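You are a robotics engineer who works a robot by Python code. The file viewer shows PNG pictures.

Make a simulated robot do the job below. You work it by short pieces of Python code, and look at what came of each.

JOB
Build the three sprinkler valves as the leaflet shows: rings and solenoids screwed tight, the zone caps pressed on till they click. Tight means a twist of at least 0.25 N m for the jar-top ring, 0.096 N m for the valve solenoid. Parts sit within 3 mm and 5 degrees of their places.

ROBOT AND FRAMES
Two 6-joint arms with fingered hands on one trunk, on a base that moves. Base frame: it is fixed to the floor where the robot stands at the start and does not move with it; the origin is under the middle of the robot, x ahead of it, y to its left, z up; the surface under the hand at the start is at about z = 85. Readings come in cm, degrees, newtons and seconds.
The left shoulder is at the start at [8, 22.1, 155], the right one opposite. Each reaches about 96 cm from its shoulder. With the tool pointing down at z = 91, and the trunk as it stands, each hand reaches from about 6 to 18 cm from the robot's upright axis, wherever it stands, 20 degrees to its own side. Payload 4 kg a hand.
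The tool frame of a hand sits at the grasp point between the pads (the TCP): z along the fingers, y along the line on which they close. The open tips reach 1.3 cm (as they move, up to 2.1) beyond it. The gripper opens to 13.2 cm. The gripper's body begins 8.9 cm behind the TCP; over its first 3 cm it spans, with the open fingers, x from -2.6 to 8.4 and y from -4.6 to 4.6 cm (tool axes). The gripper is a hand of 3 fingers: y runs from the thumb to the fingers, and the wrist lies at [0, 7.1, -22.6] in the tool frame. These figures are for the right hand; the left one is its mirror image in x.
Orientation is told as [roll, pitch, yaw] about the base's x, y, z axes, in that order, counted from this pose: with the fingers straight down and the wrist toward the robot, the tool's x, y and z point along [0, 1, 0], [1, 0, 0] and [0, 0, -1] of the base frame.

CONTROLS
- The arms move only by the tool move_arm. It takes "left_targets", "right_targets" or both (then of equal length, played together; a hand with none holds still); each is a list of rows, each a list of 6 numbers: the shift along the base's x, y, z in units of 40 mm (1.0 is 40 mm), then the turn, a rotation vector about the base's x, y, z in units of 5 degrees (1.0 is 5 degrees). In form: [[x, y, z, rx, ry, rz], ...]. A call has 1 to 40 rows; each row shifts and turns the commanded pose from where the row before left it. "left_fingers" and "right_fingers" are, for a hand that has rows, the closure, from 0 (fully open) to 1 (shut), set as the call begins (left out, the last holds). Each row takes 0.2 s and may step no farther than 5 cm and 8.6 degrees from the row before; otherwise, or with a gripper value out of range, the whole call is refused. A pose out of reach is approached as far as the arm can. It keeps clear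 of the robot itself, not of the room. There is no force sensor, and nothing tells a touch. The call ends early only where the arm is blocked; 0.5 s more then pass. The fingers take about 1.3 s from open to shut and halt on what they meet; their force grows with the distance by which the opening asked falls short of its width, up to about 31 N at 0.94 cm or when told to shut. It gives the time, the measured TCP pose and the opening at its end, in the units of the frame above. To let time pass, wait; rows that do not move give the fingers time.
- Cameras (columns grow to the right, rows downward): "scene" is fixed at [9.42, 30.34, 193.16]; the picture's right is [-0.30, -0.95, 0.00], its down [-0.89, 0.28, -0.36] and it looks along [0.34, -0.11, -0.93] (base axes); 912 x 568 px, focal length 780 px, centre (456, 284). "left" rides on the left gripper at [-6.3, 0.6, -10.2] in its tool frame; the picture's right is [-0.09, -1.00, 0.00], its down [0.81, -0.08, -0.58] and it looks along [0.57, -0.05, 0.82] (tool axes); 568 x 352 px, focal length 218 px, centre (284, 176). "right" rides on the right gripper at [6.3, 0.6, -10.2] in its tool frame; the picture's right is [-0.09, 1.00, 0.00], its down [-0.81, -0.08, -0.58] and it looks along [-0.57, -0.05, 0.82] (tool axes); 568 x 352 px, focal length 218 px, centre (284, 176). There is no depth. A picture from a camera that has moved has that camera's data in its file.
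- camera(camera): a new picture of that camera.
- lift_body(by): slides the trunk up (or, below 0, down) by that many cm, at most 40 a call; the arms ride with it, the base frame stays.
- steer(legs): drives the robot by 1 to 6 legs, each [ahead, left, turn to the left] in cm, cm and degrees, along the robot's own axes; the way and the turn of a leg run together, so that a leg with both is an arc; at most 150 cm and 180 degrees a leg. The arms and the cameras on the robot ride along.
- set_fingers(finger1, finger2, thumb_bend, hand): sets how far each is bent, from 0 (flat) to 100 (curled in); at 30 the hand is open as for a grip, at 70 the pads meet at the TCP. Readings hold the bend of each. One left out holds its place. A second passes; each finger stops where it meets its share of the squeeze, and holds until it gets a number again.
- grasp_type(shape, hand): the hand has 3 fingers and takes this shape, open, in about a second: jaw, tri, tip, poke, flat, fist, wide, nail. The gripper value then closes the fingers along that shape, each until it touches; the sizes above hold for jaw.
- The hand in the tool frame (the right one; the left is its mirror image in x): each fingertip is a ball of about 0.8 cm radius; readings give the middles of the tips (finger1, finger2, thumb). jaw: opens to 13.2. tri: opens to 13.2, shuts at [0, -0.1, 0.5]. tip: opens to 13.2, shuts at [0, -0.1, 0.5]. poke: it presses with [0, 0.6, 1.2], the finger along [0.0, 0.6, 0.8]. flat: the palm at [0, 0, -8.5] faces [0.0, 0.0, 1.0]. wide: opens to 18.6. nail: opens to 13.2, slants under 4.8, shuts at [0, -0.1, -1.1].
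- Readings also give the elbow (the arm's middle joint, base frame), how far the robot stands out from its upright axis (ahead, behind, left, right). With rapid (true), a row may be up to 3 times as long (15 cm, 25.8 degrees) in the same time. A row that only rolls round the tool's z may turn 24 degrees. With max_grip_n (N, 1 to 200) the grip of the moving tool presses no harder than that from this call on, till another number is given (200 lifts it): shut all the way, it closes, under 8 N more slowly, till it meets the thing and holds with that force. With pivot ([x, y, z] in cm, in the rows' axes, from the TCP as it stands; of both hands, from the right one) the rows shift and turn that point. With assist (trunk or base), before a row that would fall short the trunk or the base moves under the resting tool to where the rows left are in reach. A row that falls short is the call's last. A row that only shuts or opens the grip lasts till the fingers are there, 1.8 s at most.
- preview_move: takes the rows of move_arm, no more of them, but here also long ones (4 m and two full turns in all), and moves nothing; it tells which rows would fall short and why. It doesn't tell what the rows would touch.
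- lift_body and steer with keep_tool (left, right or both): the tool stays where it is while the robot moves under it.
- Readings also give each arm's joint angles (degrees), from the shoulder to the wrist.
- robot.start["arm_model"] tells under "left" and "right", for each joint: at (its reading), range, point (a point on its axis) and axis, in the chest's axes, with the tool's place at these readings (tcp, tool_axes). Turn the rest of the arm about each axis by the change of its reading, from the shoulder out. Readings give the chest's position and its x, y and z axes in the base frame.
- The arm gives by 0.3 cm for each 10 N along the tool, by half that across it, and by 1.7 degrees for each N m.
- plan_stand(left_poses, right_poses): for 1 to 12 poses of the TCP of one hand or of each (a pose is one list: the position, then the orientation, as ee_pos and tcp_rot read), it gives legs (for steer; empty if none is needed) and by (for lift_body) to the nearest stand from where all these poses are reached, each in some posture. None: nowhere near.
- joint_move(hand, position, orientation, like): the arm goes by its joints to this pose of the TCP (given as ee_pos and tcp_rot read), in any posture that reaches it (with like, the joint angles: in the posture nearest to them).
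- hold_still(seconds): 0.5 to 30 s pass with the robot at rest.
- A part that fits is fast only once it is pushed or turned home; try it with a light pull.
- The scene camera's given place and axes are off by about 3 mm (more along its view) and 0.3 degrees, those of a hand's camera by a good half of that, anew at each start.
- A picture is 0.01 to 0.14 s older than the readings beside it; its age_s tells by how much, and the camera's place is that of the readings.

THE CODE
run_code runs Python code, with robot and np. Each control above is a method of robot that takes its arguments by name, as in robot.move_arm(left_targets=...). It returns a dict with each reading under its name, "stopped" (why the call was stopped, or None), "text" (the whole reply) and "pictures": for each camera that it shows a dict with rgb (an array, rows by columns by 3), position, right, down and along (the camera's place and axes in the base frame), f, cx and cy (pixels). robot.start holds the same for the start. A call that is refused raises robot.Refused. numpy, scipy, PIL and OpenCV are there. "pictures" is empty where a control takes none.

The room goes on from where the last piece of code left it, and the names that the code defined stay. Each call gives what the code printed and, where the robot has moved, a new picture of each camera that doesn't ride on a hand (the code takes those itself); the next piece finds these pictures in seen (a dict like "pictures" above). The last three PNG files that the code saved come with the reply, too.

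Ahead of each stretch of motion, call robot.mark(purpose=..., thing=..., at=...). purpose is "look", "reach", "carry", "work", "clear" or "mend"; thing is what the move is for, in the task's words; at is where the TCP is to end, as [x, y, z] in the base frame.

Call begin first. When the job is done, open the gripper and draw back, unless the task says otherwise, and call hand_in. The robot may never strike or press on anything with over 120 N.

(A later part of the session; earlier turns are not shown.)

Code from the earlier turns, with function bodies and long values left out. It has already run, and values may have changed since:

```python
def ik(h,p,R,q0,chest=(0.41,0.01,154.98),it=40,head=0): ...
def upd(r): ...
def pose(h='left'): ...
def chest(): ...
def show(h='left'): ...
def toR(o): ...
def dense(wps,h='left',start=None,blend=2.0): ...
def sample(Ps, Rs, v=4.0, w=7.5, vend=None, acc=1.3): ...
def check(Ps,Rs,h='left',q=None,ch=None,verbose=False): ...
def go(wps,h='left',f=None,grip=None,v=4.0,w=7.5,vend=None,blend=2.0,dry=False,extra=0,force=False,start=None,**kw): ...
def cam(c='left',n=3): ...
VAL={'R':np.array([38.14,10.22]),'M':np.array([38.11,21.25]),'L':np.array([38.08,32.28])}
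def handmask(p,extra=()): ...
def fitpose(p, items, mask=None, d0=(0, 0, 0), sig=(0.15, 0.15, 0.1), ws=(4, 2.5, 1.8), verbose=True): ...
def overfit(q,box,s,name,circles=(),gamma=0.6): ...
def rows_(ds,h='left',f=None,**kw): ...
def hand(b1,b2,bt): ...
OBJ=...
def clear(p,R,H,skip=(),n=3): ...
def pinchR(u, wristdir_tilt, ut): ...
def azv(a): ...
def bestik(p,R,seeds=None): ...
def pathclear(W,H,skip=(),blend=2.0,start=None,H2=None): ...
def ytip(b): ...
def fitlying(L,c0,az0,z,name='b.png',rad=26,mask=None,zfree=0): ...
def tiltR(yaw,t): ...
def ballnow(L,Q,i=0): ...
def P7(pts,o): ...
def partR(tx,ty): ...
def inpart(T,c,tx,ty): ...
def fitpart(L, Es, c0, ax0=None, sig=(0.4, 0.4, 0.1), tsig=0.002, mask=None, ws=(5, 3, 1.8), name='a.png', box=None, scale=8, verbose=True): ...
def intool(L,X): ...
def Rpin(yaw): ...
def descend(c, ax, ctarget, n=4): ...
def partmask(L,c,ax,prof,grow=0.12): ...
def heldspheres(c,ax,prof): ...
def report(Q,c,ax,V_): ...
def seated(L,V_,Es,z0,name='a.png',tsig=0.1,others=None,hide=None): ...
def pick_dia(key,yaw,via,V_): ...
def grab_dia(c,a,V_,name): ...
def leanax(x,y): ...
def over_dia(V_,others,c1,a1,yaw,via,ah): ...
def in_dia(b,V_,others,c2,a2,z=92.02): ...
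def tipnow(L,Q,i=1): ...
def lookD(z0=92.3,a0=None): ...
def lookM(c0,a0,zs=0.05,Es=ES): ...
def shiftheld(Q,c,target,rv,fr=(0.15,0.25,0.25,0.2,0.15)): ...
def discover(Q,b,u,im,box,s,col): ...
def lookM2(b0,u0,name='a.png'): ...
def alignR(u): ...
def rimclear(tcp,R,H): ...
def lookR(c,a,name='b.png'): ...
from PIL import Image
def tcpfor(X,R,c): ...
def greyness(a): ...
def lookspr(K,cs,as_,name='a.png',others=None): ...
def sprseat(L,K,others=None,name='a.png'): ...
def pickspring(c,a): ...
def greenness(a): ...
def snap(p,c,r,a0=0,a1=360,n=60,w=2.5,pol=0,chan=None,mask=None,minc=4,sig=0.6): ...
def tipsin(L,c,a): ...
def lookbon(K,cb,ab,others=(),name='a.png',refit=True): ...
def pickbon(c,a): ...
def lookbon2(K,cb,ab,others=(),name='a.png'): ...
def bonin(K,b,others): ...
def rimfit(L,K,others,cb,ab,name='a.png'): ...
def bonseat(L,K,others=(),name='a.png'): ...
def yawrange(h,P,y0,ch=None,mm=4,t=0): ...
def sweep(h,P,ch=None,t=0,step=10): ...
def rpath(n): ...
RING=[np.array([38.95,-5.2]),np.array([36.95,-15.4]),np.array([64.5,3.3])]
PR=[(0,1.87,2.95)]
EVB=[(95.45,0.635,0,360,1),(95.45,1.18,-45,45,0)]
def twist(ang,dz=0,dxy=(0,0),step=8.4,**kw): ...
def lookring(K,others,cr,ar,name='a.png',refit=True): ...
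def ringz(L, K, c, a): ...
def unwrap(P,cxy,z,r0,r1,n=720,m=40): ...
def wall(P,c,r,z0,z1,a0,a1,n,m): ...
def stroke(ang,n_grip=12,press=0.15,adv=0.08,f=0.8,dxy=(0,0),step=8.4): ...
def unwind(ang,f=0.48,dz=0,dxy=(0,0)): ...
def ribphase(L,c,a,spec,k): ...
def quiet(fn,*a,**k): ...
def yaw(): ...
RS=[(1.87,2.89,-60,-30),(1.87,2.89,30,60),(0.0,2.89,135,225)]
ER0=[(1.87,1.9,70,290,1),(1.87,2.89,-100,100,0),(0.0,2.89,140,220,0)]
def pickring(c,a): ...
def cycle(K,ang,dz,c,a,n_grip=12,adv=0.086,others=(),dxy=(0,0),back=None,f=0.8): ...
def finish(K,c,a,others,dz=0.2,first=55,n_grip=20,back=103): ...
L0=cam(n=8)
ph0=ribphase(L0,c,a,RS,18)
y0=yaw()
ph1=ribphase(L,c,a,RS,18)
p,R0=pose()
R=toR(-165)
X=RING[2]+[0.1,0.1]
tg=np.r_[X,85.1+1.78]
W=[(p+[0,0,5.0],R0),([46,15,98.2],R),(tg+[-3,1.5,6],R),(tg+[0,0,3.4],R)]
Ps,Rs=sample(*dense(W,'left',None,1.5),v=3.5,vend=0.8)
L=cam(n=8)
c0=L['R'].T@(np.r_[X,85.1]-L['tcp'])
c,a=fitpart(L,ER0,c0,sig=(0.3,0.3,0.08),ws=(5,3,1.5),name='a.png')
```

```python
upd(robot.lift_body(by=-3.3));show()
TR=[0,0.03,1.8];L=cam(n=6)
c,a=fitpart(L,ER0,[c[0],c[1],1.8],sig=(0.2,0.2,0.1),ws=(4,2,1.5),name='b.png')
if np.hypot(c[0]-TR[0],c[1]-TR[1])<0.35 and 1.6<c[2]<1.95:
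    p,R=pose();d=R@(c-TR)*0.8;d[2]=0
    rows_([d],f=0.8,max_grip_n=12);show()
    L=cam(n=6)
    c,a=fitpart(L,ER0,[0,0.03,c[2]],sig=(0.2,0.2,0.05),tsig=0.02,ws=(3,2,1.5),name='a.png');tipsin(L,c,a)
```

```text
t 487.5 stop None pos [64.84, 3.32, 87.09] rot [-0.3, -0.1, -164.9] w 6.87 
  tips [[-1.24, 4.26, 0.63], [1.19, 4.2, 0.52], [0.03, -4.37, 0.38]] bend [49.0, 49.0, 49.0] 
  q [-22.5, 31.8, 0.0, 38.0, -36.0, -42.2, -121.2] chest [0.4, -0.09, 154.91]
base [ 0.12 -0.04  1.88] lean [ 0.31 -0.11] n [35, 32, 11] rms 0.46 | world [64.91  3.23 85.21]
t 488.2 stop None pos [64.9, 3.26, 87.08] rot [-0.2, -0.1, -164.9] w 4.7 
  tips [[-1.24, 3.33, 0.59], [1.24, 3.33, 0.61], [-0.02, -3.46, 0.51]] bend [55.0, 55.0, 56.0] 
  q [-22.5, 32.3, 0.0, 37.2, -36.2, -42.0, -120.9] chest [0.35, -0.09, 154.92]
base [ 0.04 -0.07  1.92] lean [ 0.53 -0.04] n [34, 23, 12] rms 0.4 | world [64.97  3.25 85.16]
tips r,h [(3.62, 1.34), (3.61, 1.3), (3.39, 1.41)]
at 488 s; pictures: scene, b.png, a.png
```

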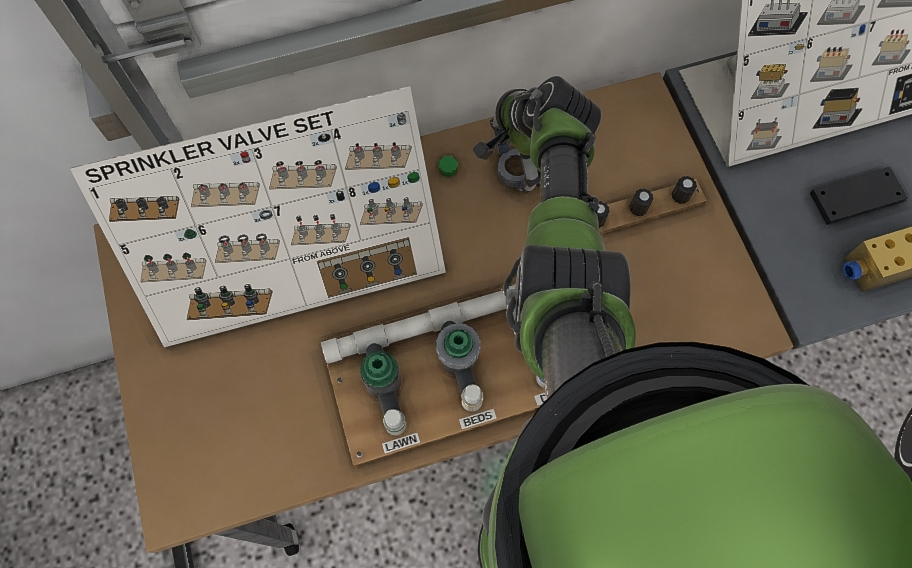

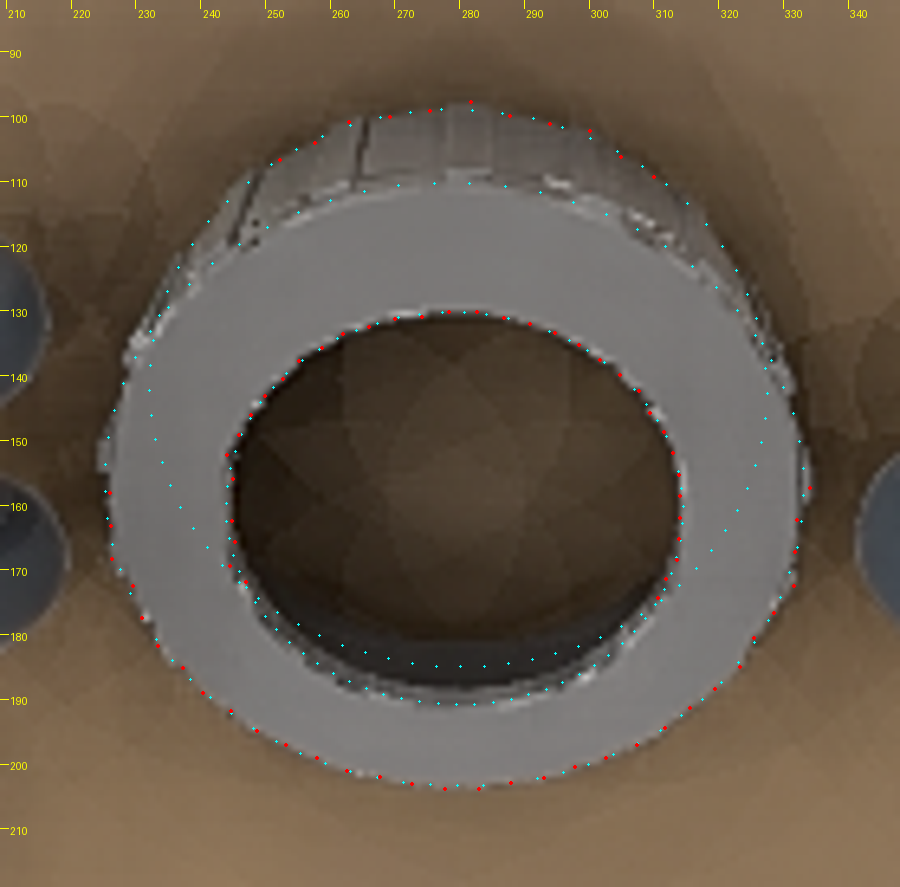

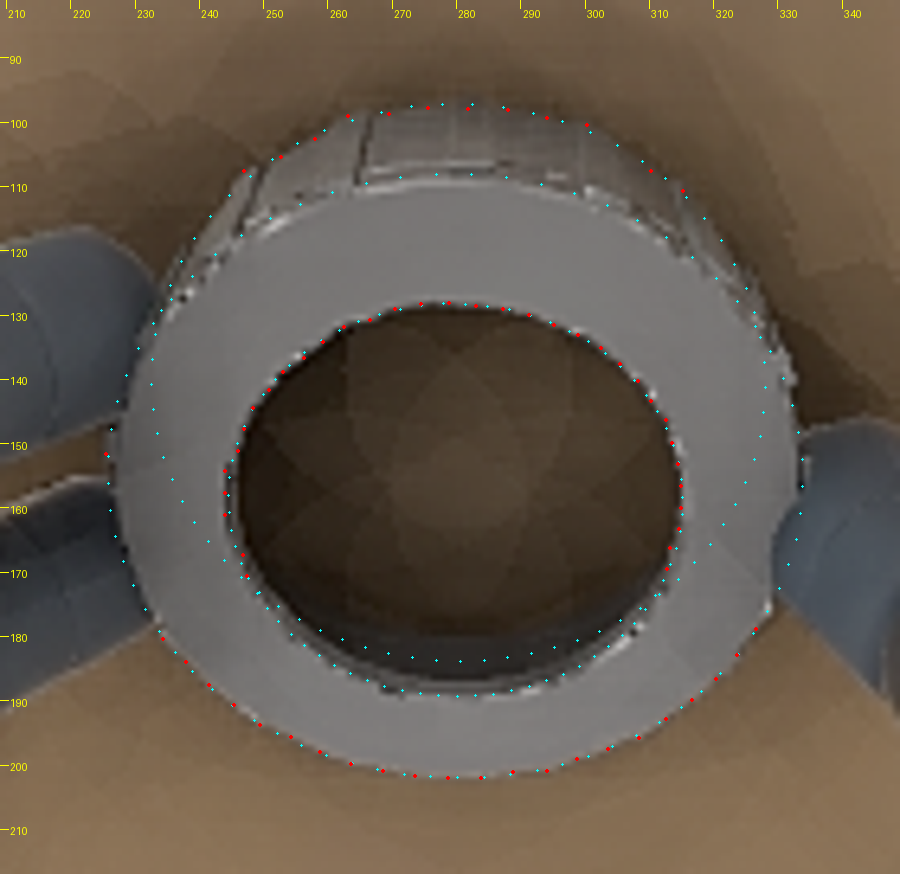

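```python
cr,ar=c,a
OBJ.pop('ring1')
Rn=toR(-53);tg=tcpfor([VAL['L'][0]-0.12,VAL['L'][1]-0.05,93.4],Rn,cr);print(tg)
robot.mark(purpose="carry",thing="third jar-top ring onto the left valve",at=[float(x) for x in tg-[0,0,1.0]])
upd(robot.lift_body(by=3.5));show()
p,R=pose()
W=[([57,7,96],toR(-150)),([45,19,98.4],toR(-105)),(tg+[1.2,-2.5,3.2],toR(-66)),(tg+[0,0,3.0],toR(-61.5)),(tg,Rn)]
H=np.vstack([hand(55,55,55),heldspheres(cr,ar,PR)])
pathclear(W[:4],H,skip=('table',),blend=1.0)
Ps,Rs=sample(*dense(W,'left',None,1.0),v=3.2,vend=0.5);ck=check(Ps,Rs);print(ck)
go(W,v=3.2,vend=0.5,blend=1.0);show()
ER=ER0
L,Q,c,a,b=lookring('L',[],cr,ar)
Image.fromarray(np.clip(L['rgb'],0,255).astype(np.uint8)).resize((1136,704)).save('b.png')
```

```text
[37.97 32.15 95.32]
t 489.4 stop None pos [64.73, 3.34, 90.48] rot [-0.3, -0.1, -164.9] w 4.94 
  tips [[-1.22, 3.36, 0.55], [1.25, 3.38, 0.47], [-0.02, -3.23, 0.33]] bend [54.0, 54.0, 55.0] 
  q [-22.5, 32.2, 0.0, 37.2, -36.3, -41.9, -120.8] chest [0.28, -0.11, 158.5]
closest ((0.89, 'vL', 71), array([38.7, 30.6, 98.4]))
(np.float64(5.4), np.float64(0.01), array([   8.,   -5.,   97.,  -36., -110.,  -67.]))
t 493.6 stop None pos [37.98, 32.05, 95.49] rot [0.0, 0.1, -53.1] w 4.9 
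  tips [[-1.22, 3.36, 0.55], [1.25, 3.38, 0.47], [-0.02, -3.23, 0.33]] bend [54.0, 54.0, 55.0] 
  q [7.3, -5.6, 0.0, 97.3, -36.6, -109.8, -67.6] chest [0.2, -0.07, 158.57]
offset [ 0.24  0.24 -0.21] rot [0.   0.01 0.  ] n [54, 8] rms px 0.68
base [0.04 0.06 1.82] lean [ 0.58 -0.61] n [34, 20, 12] rms 0.36 | world [38.05 32.03 93.67]
base rel. axis [ 0.21 -0.01 93.46] tilt x,y deg [-0.  -0.9]
at 494 s; pictures: scene, a.png, b.png
```

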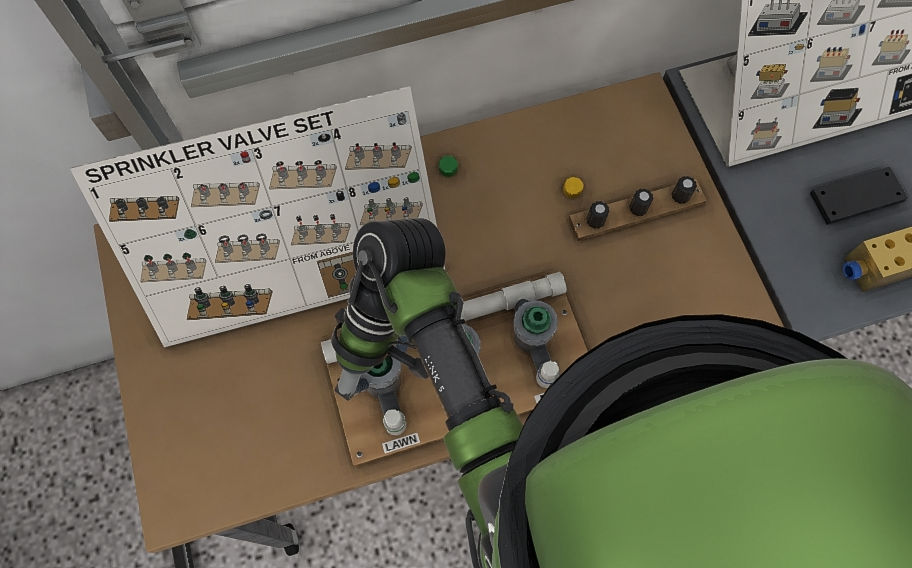

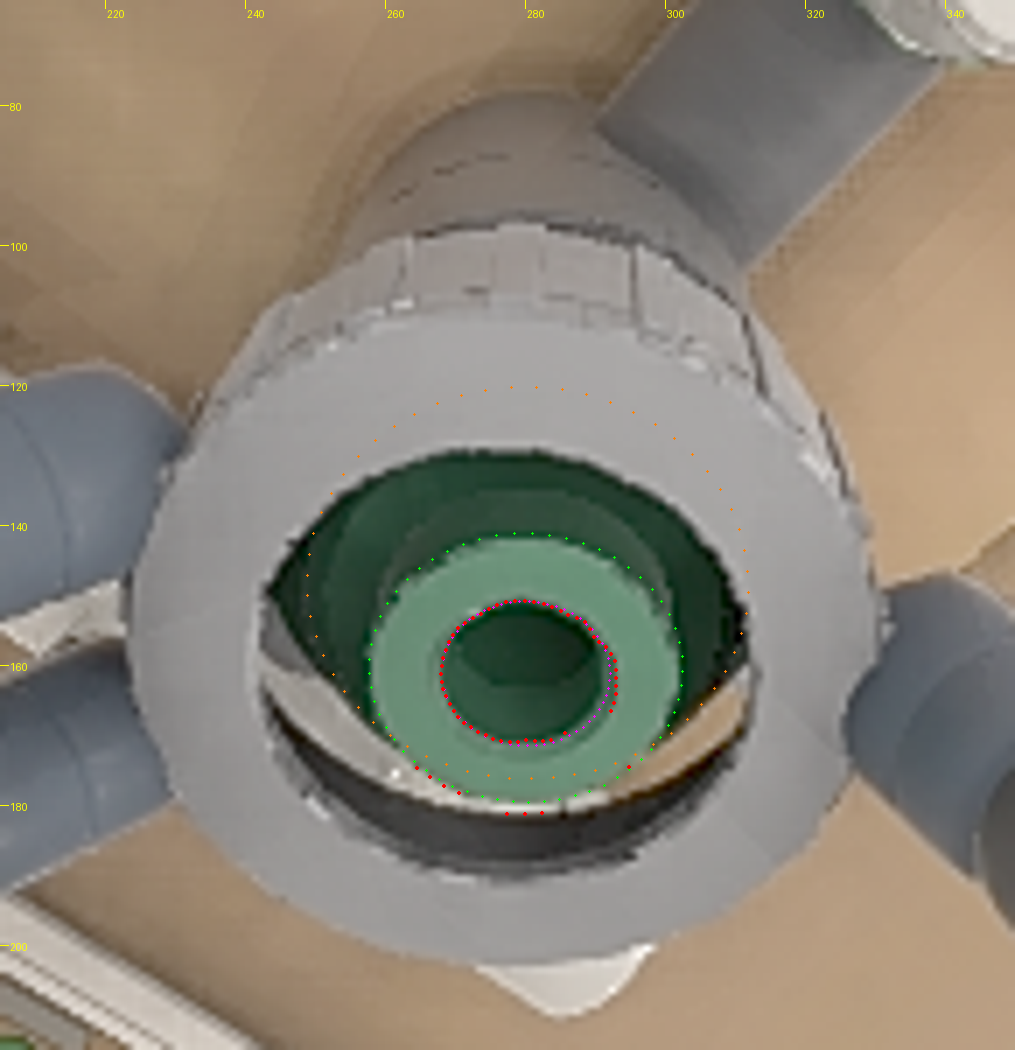

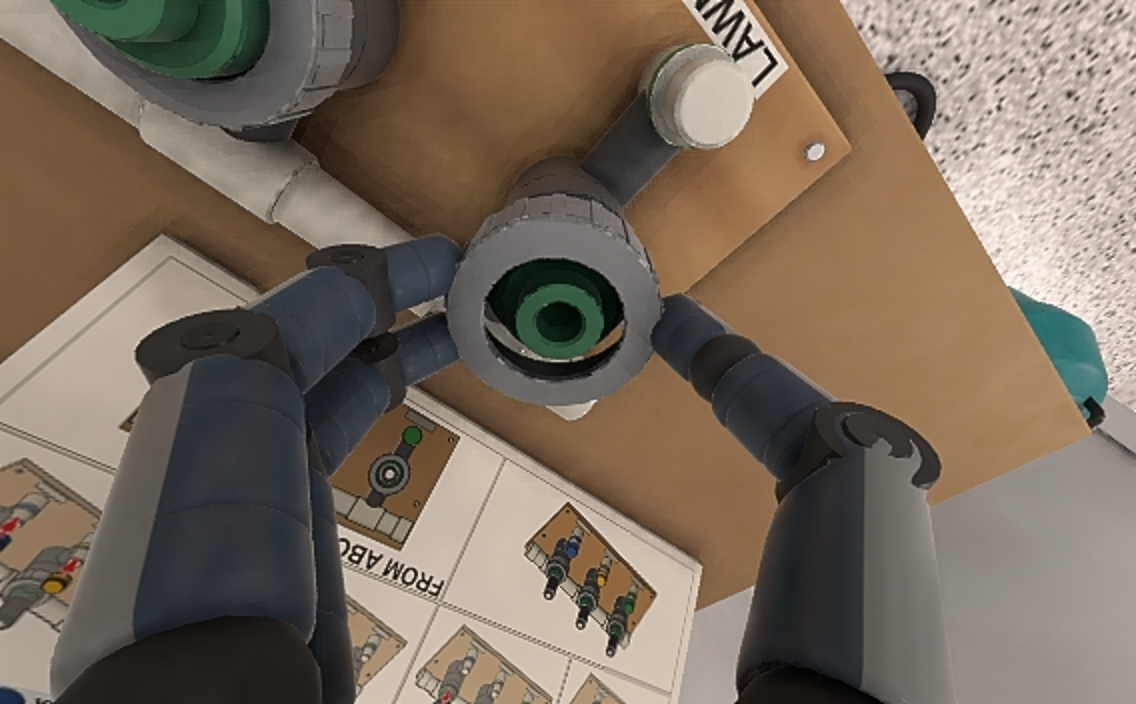

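```python
def lookring(K,others,cr,ar,name='a.png',refit=True):
    L=cam(n=8);m=handmask(L)
    Q=fitpose(L,[(VAL[K],EVB)]+[(VAL[k],[(95.45,0.66,100,260,1),(95.45,1.18,-60,60,0)]) for k in others],m,d0=(0,0,0),sig=(0.15,0.15,0.1 if others else 0.03),ws=(4,2.5,1.5))
    c,a=fitpart(L,ER,cr,ax0=ar,sig=(0.2,0.2,0.1),tsig=0.02,ws=(3,2,1.5),name=None) if refit else (cr,ar)
    b=report(Q,c,a,K)
    cs_=[(np.r_[VAL[k],z],r) for k in [K] for z,r in [(95.45,0.635),(95.45,1.18),(94.25,1.8)]]
    if name:overfit(Q,(205,65,350,215),7,name,circles=cs_,gamma=0.55)
    return L,Q,c,a,b
L,Q,c,a,b=lookring('L',[],c,a,name=None)
d=np.array([0.01,0.01,92.88])-b
rows_([np.r_[d*f,0,0,3.6*g] for f,g in [([0.6,0.6,0.4],0.4),([0.4,0.4,0.4],0.4),([0,0,0.2],0.2)]]);show()
L,Q,c,a,b=lookring('L',[],c,a,name='b.png')
if np.hypot(b[0],b[1])<0.14:
    d=np.array([0.01,0.01,92.35])-b
    rows_([d*f for f in [[0.8,0.8,0.25],[0,0,0.3],[0,0,0.28],[0,0,0.17]]]);show()
    L,Q,c,a,b=lookring('L',[],c,a)
```

```text
offset [ 0.15  0.18 -0.01] rot [-0.01  0.04  0.  ] n [55, 7] rms px 0.53
base [0.04 0.06 1.81] lean [ 0.53 -0.66] n [34, 19, 12] rms 0.35 | world [38.05 32.03 93.68]
base rel. axis [ 0.11 -0.07 93.66] tilt x,y deg [ 0.1 -0.9]
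t 494.6 stop None pos [37.85, 32.18, 94.67] rot [0.1, 0.2, -49.8] w 4.98 
  tips [[-1.25, 3.3, 0.52], [1.25, 3.38, 0.47], [-0.02, -3.23, 0.33]] bend [55.0, 55.0, 55.0] 
  q [7.8, -5.2, 0.0, 95.5, -35.5, -110.5, -64.2] chest [0.16, -0.06, 158.57]
offset [ 0.1   0.14 -0.01] rot [-0.03  0.04  0.  ] n [57, 12] rms px 0.47
base [0.03 0.05 1.8 ] lean [ 0.16 -0.4 ] n [36, 18, 12] rms 0.43 | world [37.9  32.17 92.87]
base rel. axis [-0.09  0.02 92.86] tilt x,y deg [ 0.2 -0.6]
t 495.6 stop None pos [37.97, 32.24, 94.31] rot [0.1, 0.0, -49.7] w 4.99 
  tips [[-1.25, 3.3, 0.52], [1.24, 3.28, 0.5], [-0.02, -3.23, 0.33]] bend [55.0, 55.0, 55.0] 
  q [7.9, -5.0, 0.0, 94.7, -35.2, -109.8, -63.8] chest [0.26, -0.11, 158.55]
offset [ 0.08  0.09 -0.01] rot [-0.04  0.05  0.  ] n [54, 11] rms px 0.48
base [0.01 0.06 1.76] lean [0.45 0.54] n [32, 21, 12] rms 0.47 | world [38.02 32.21 92.55]
base rel. axis [ 0.01  0.01 92.53] tilt x,y deg [-0.7  0.1]
at 496 s; pictures: scene, b.png, a.png
```

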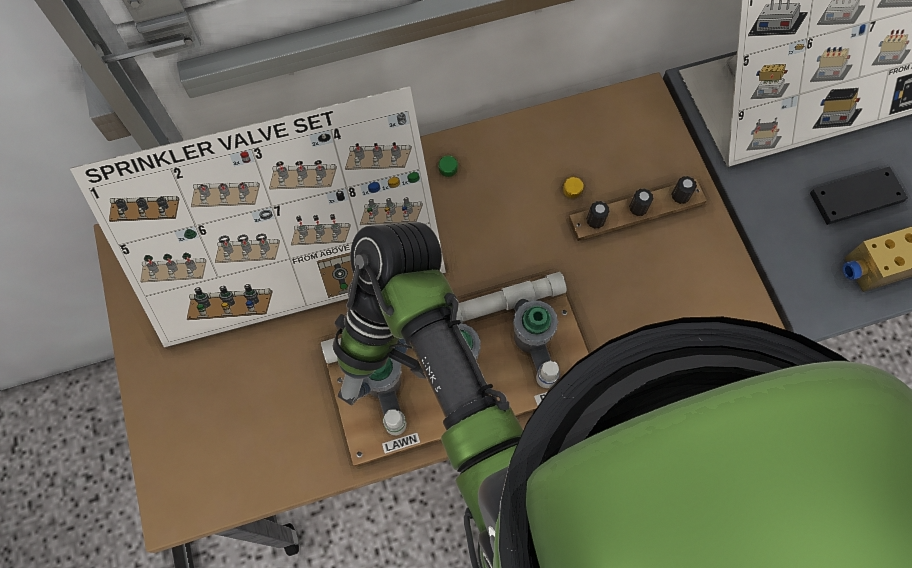

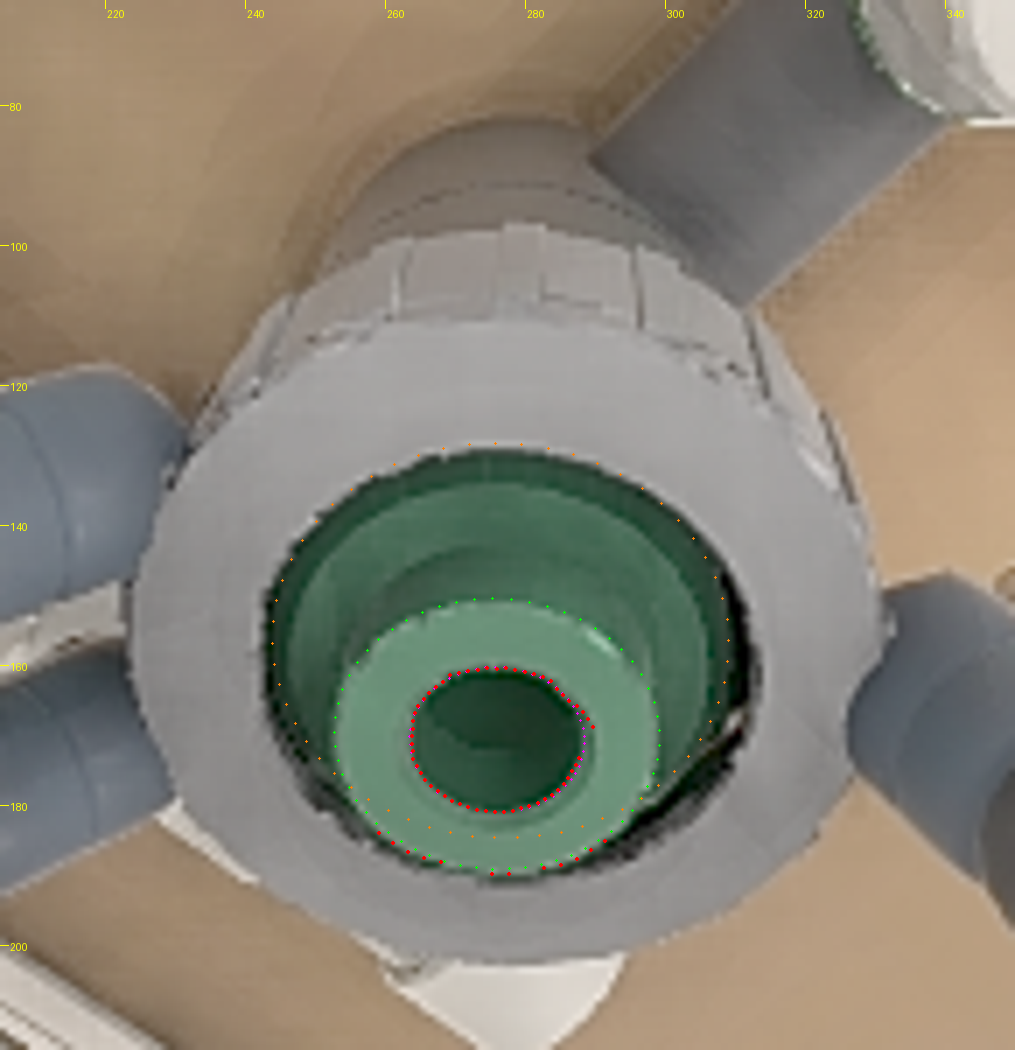

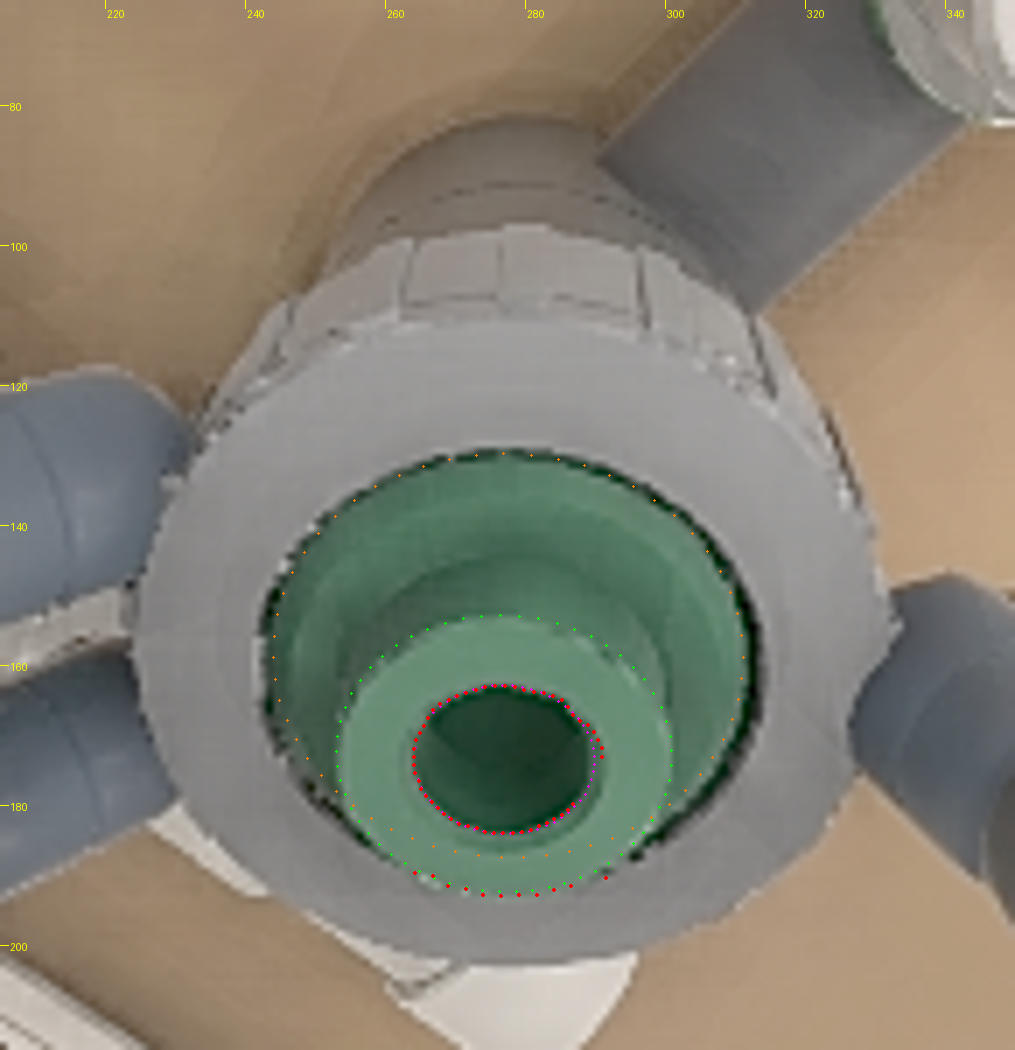

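```python
robot.mark(purpose="work",thing="screw the third jar-top ring tight",at=[38.0,32.25,93.2])
y0=yaw();twist(-103,dz=-0.12);show();print('lag',103-(y0-yaw())%360)
L,Q,c,a,b=lookring('L',[],c,a,name=None)
c,a,b,lag,slip=cycle('L',103,0.15,[c[0],c[1],1.6],a)
```

```text
t 499.1 stop None pos [38.04, 32.22, 94.12] rot [0.1, 0.2, -152.2] w 4.99 
  tips [[-1.17, 3.26, 0.55], [1.24, 3.28, 0.5], [0.0, -3.37, 0.36]] bend [55.0, 55.0, 55.0] 
  q [16.2, -20.2, 0.0, 107.7, -9.9, -48.3, -164.5] chest [0.26, -0.13, 158.54]
lag 0.5000000000000284
offset [ 0.02  0.02 -0.  ] rot [0.03 0.   0.  ] n [53, 15] rms px 0.42
base [ 0.01 -0.01  1.73] lean [0.19 0.64] n [34, 21, 12] rms 0.47 | world [38.06 32.21 92.39]
base rel. axis [ 0.   -0.04 92.39] tilt x,y deg [0.3 0.4]
y0 -49.3 y1 -152.3 lag 0.0 slip 0.1 (0.7, 0.021) | c0 [0.03 0.06 1.71] c1 [0.02 0.05 1.65] z 92.36 92.32 chest [  0.31  -0.09 158.54]
at 506 s; pictures: scene, b.png, a.png
```

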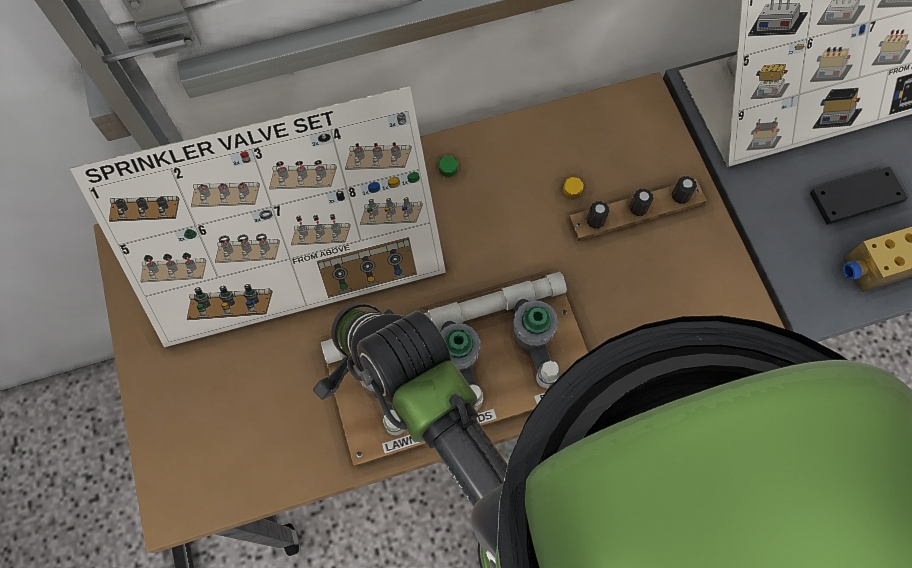

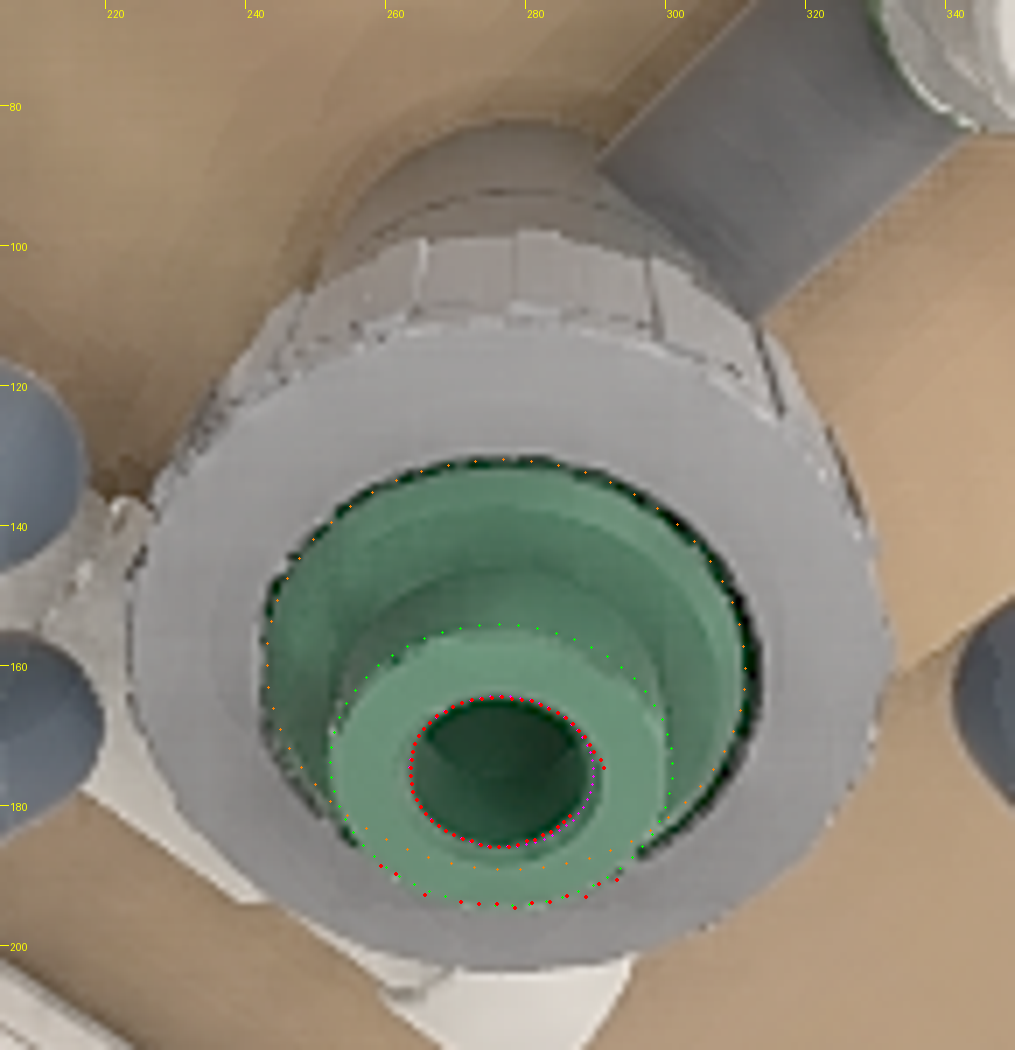

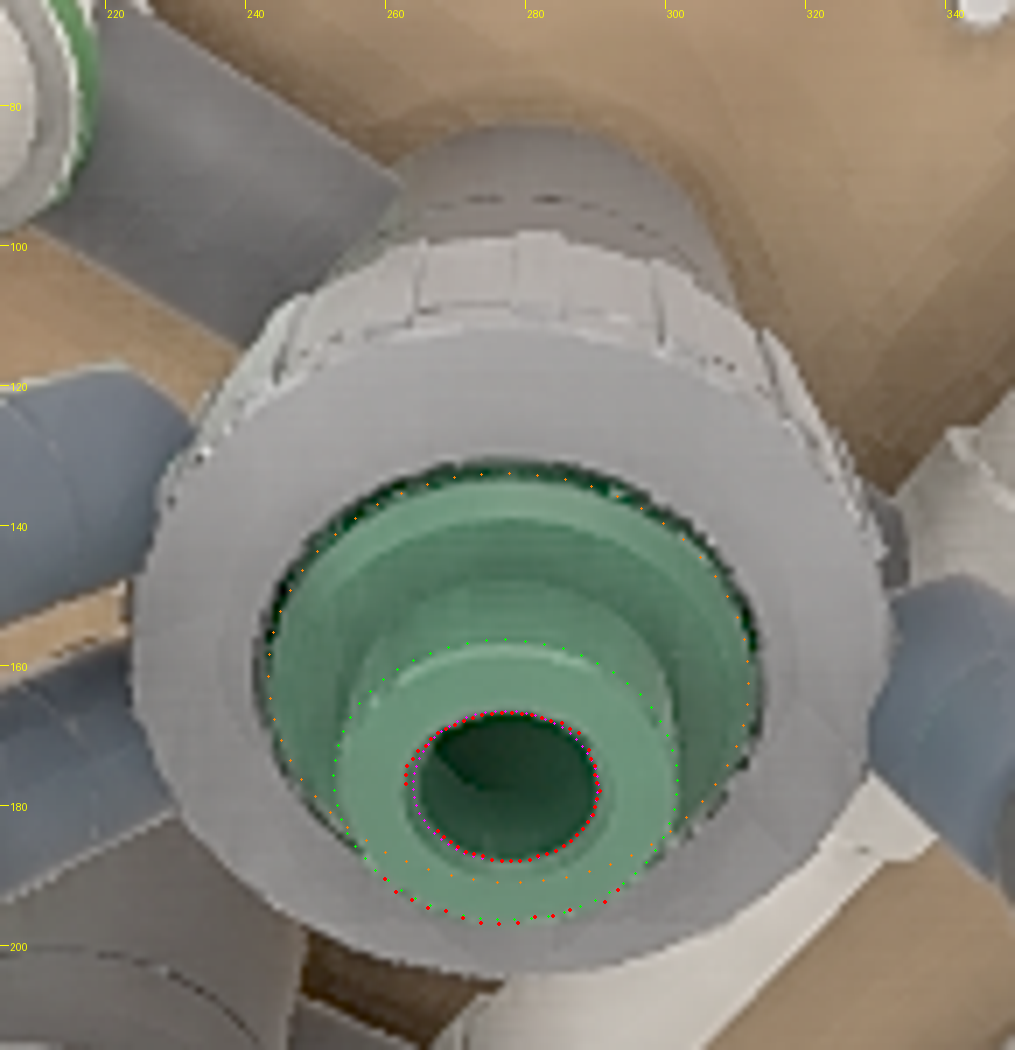

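```python
ER=[(1.87,1.9,100,260,1),(1.87,2.89,-100,-35,0),(1.87,2.89,35,100,0),(0.0,2.89,140,220,0)]
for i in range(8):
    c,a,b,lag,slip=cycle('L',103,0.0,[c[0],c[1],1.6],a,adv=0.075)
    if lag>0.65 or abs(slip)>2.5:break
```

```text
y0 -49.4 y1 -152.6 lag -0.2 slip 0.1 (-2.2, 0.017) | c0 [-0.    0.1   1.66] c1 [-0.01  0.01  1.64] z 92.36 92.21 chest [  0.26   0.06 158.64]
y0 -49.4 y1 -152.3 lag 0.1 slip 0.1 (-5.3, 0.019) | c0 [0.04 0.08 1.66] c1 [-0.01 -0.01  1.61] z 92.17 92.18 chest [  0.26   0.04 158.64]
y0 -49.4 y1 -152.3 lag 0.1 slip 0.2 (-7.4, 0.015) | c0 [0.01 0.11 1.63] c1 [0.03 0.03 1.53] z 92.21 92.15 chest [  0.25   0.06 158.64]
y0 -49.2 y1 -152.4 lag -0.2 slip 0.1 (-9.8, 0.02) | c0 [0.03 0.02 1.61] c1 [ 0.02 -0.08  1.49] z 92.05 91.97 chest [  0.22   0.09 158.64]
y0 -49.4 y1 -152.2 lag 0.2 slip -0.3 (7.6, 0.022) | c0 [0.04 0.02 1.55] c1 [ 0.07 -0.04  1.49] z 91.73 91.86 chest [  0.15   0.05 158.6 ]
y0 -49.0 y1 -152.0 lag 0.0 slip 0.2 (4.4, 0.016) | c0 [ 0.04 -0.01  1.56] c1 [ 0.05 -0.03  1.47] z 91.91 91.83 chest [  0.18   0.02 158.47]
y0 -49.2 y1 -152.3 lag -0.1 slip 0.1 (1.9, 0.017) | c0 [ 0.08 -0.    1.5 ] c1 [ 0.06 -0.04  1.39] z 91.82 91.8 chest [  0.11   0.08 158.51]
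y0 -49.1 y1 -152.1 lag 0.0 slip 0.7 (-1.3, 0.022) | c0 [ 0.1  -0.    1.43] c1 [ 0.1  -0.02  1.37] z 91.66 91.64 chest [ -0.09   0.09 158.6 ]
at 565 s; pictures: scene, b.png, a.png
```

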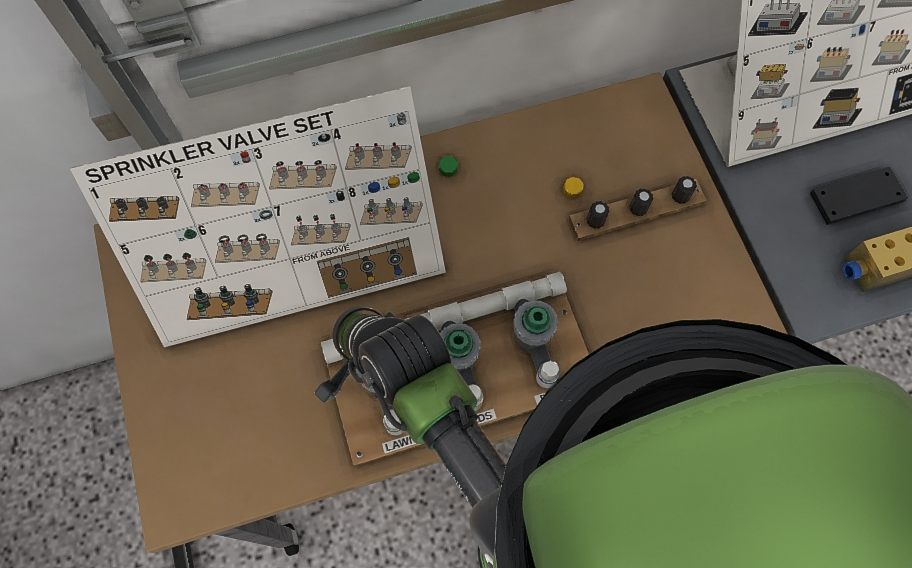

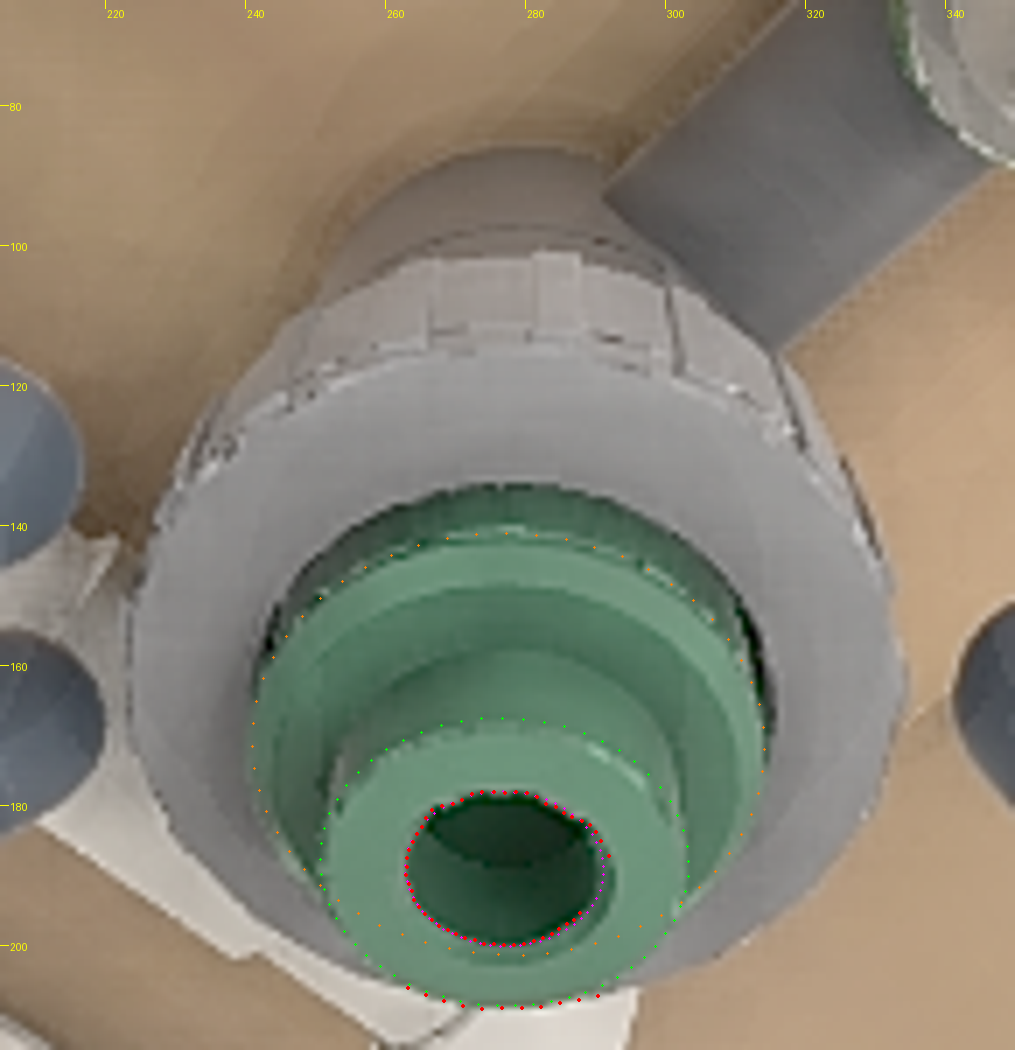

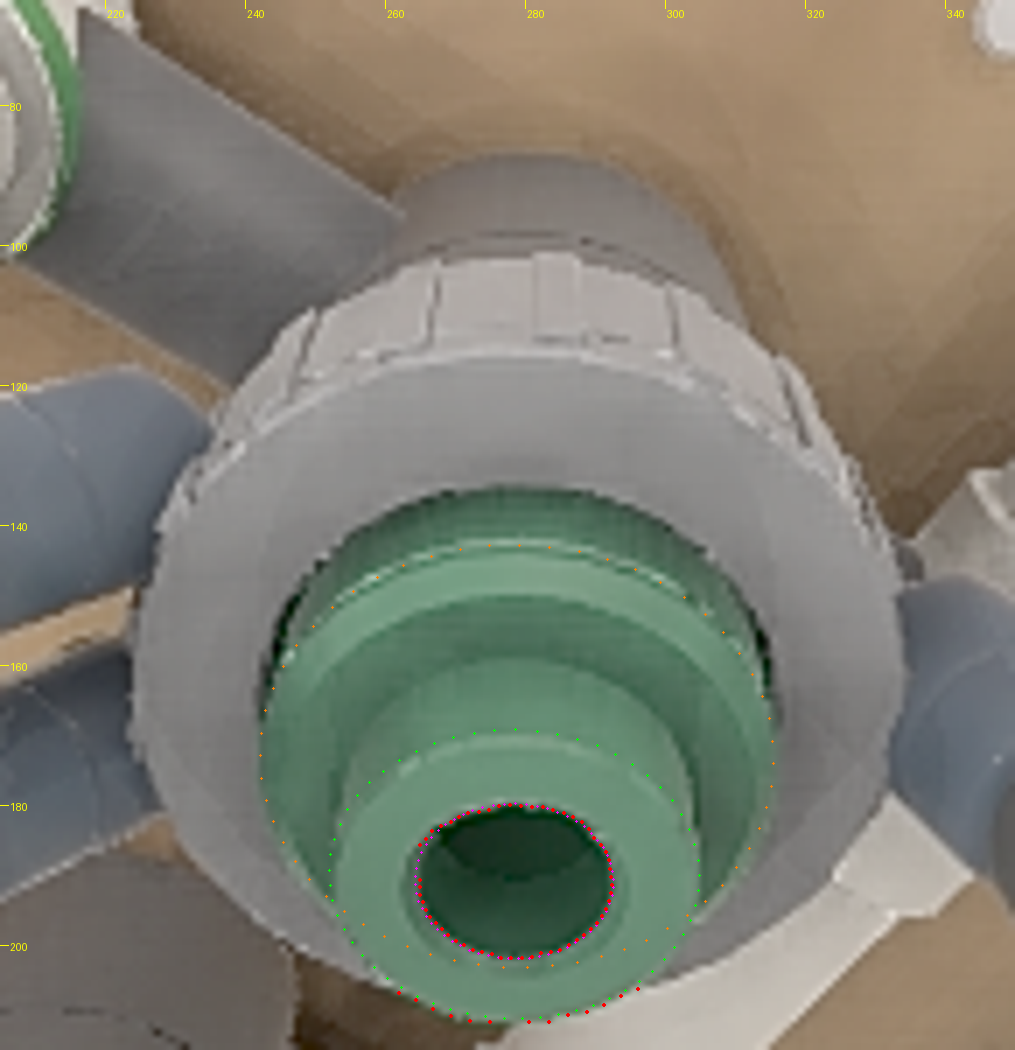

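```python
c,a,lag,tot=finish('L',[c[0],c[1],1.55],a,[],dz=0.2,first=87);show()
```

```text
turned 87 lag 1.2 slip 6.6 z 91.61 91.57 [-0.06 -0.01  1.55] [  0.34  -0.03 158.55]
t 570.6 stop None pos [38.04, 32.21, 93.14] rot [0.1, 0.0, -134.9] w 4.88 
  tips [[-1.18, 3.15, 0.48], [1.23, 3.1, 0.53], [0.03, -3.46, 0.43]] bend [55.0, 56.0, 55.0] 
  q [11.6, -18.8, 0.0, 105.0, -25.9, -54.1, -137.2] chest [0.34, -0.03, 158.55]
at 571 s; pictures: scene, b.png, a.png
```

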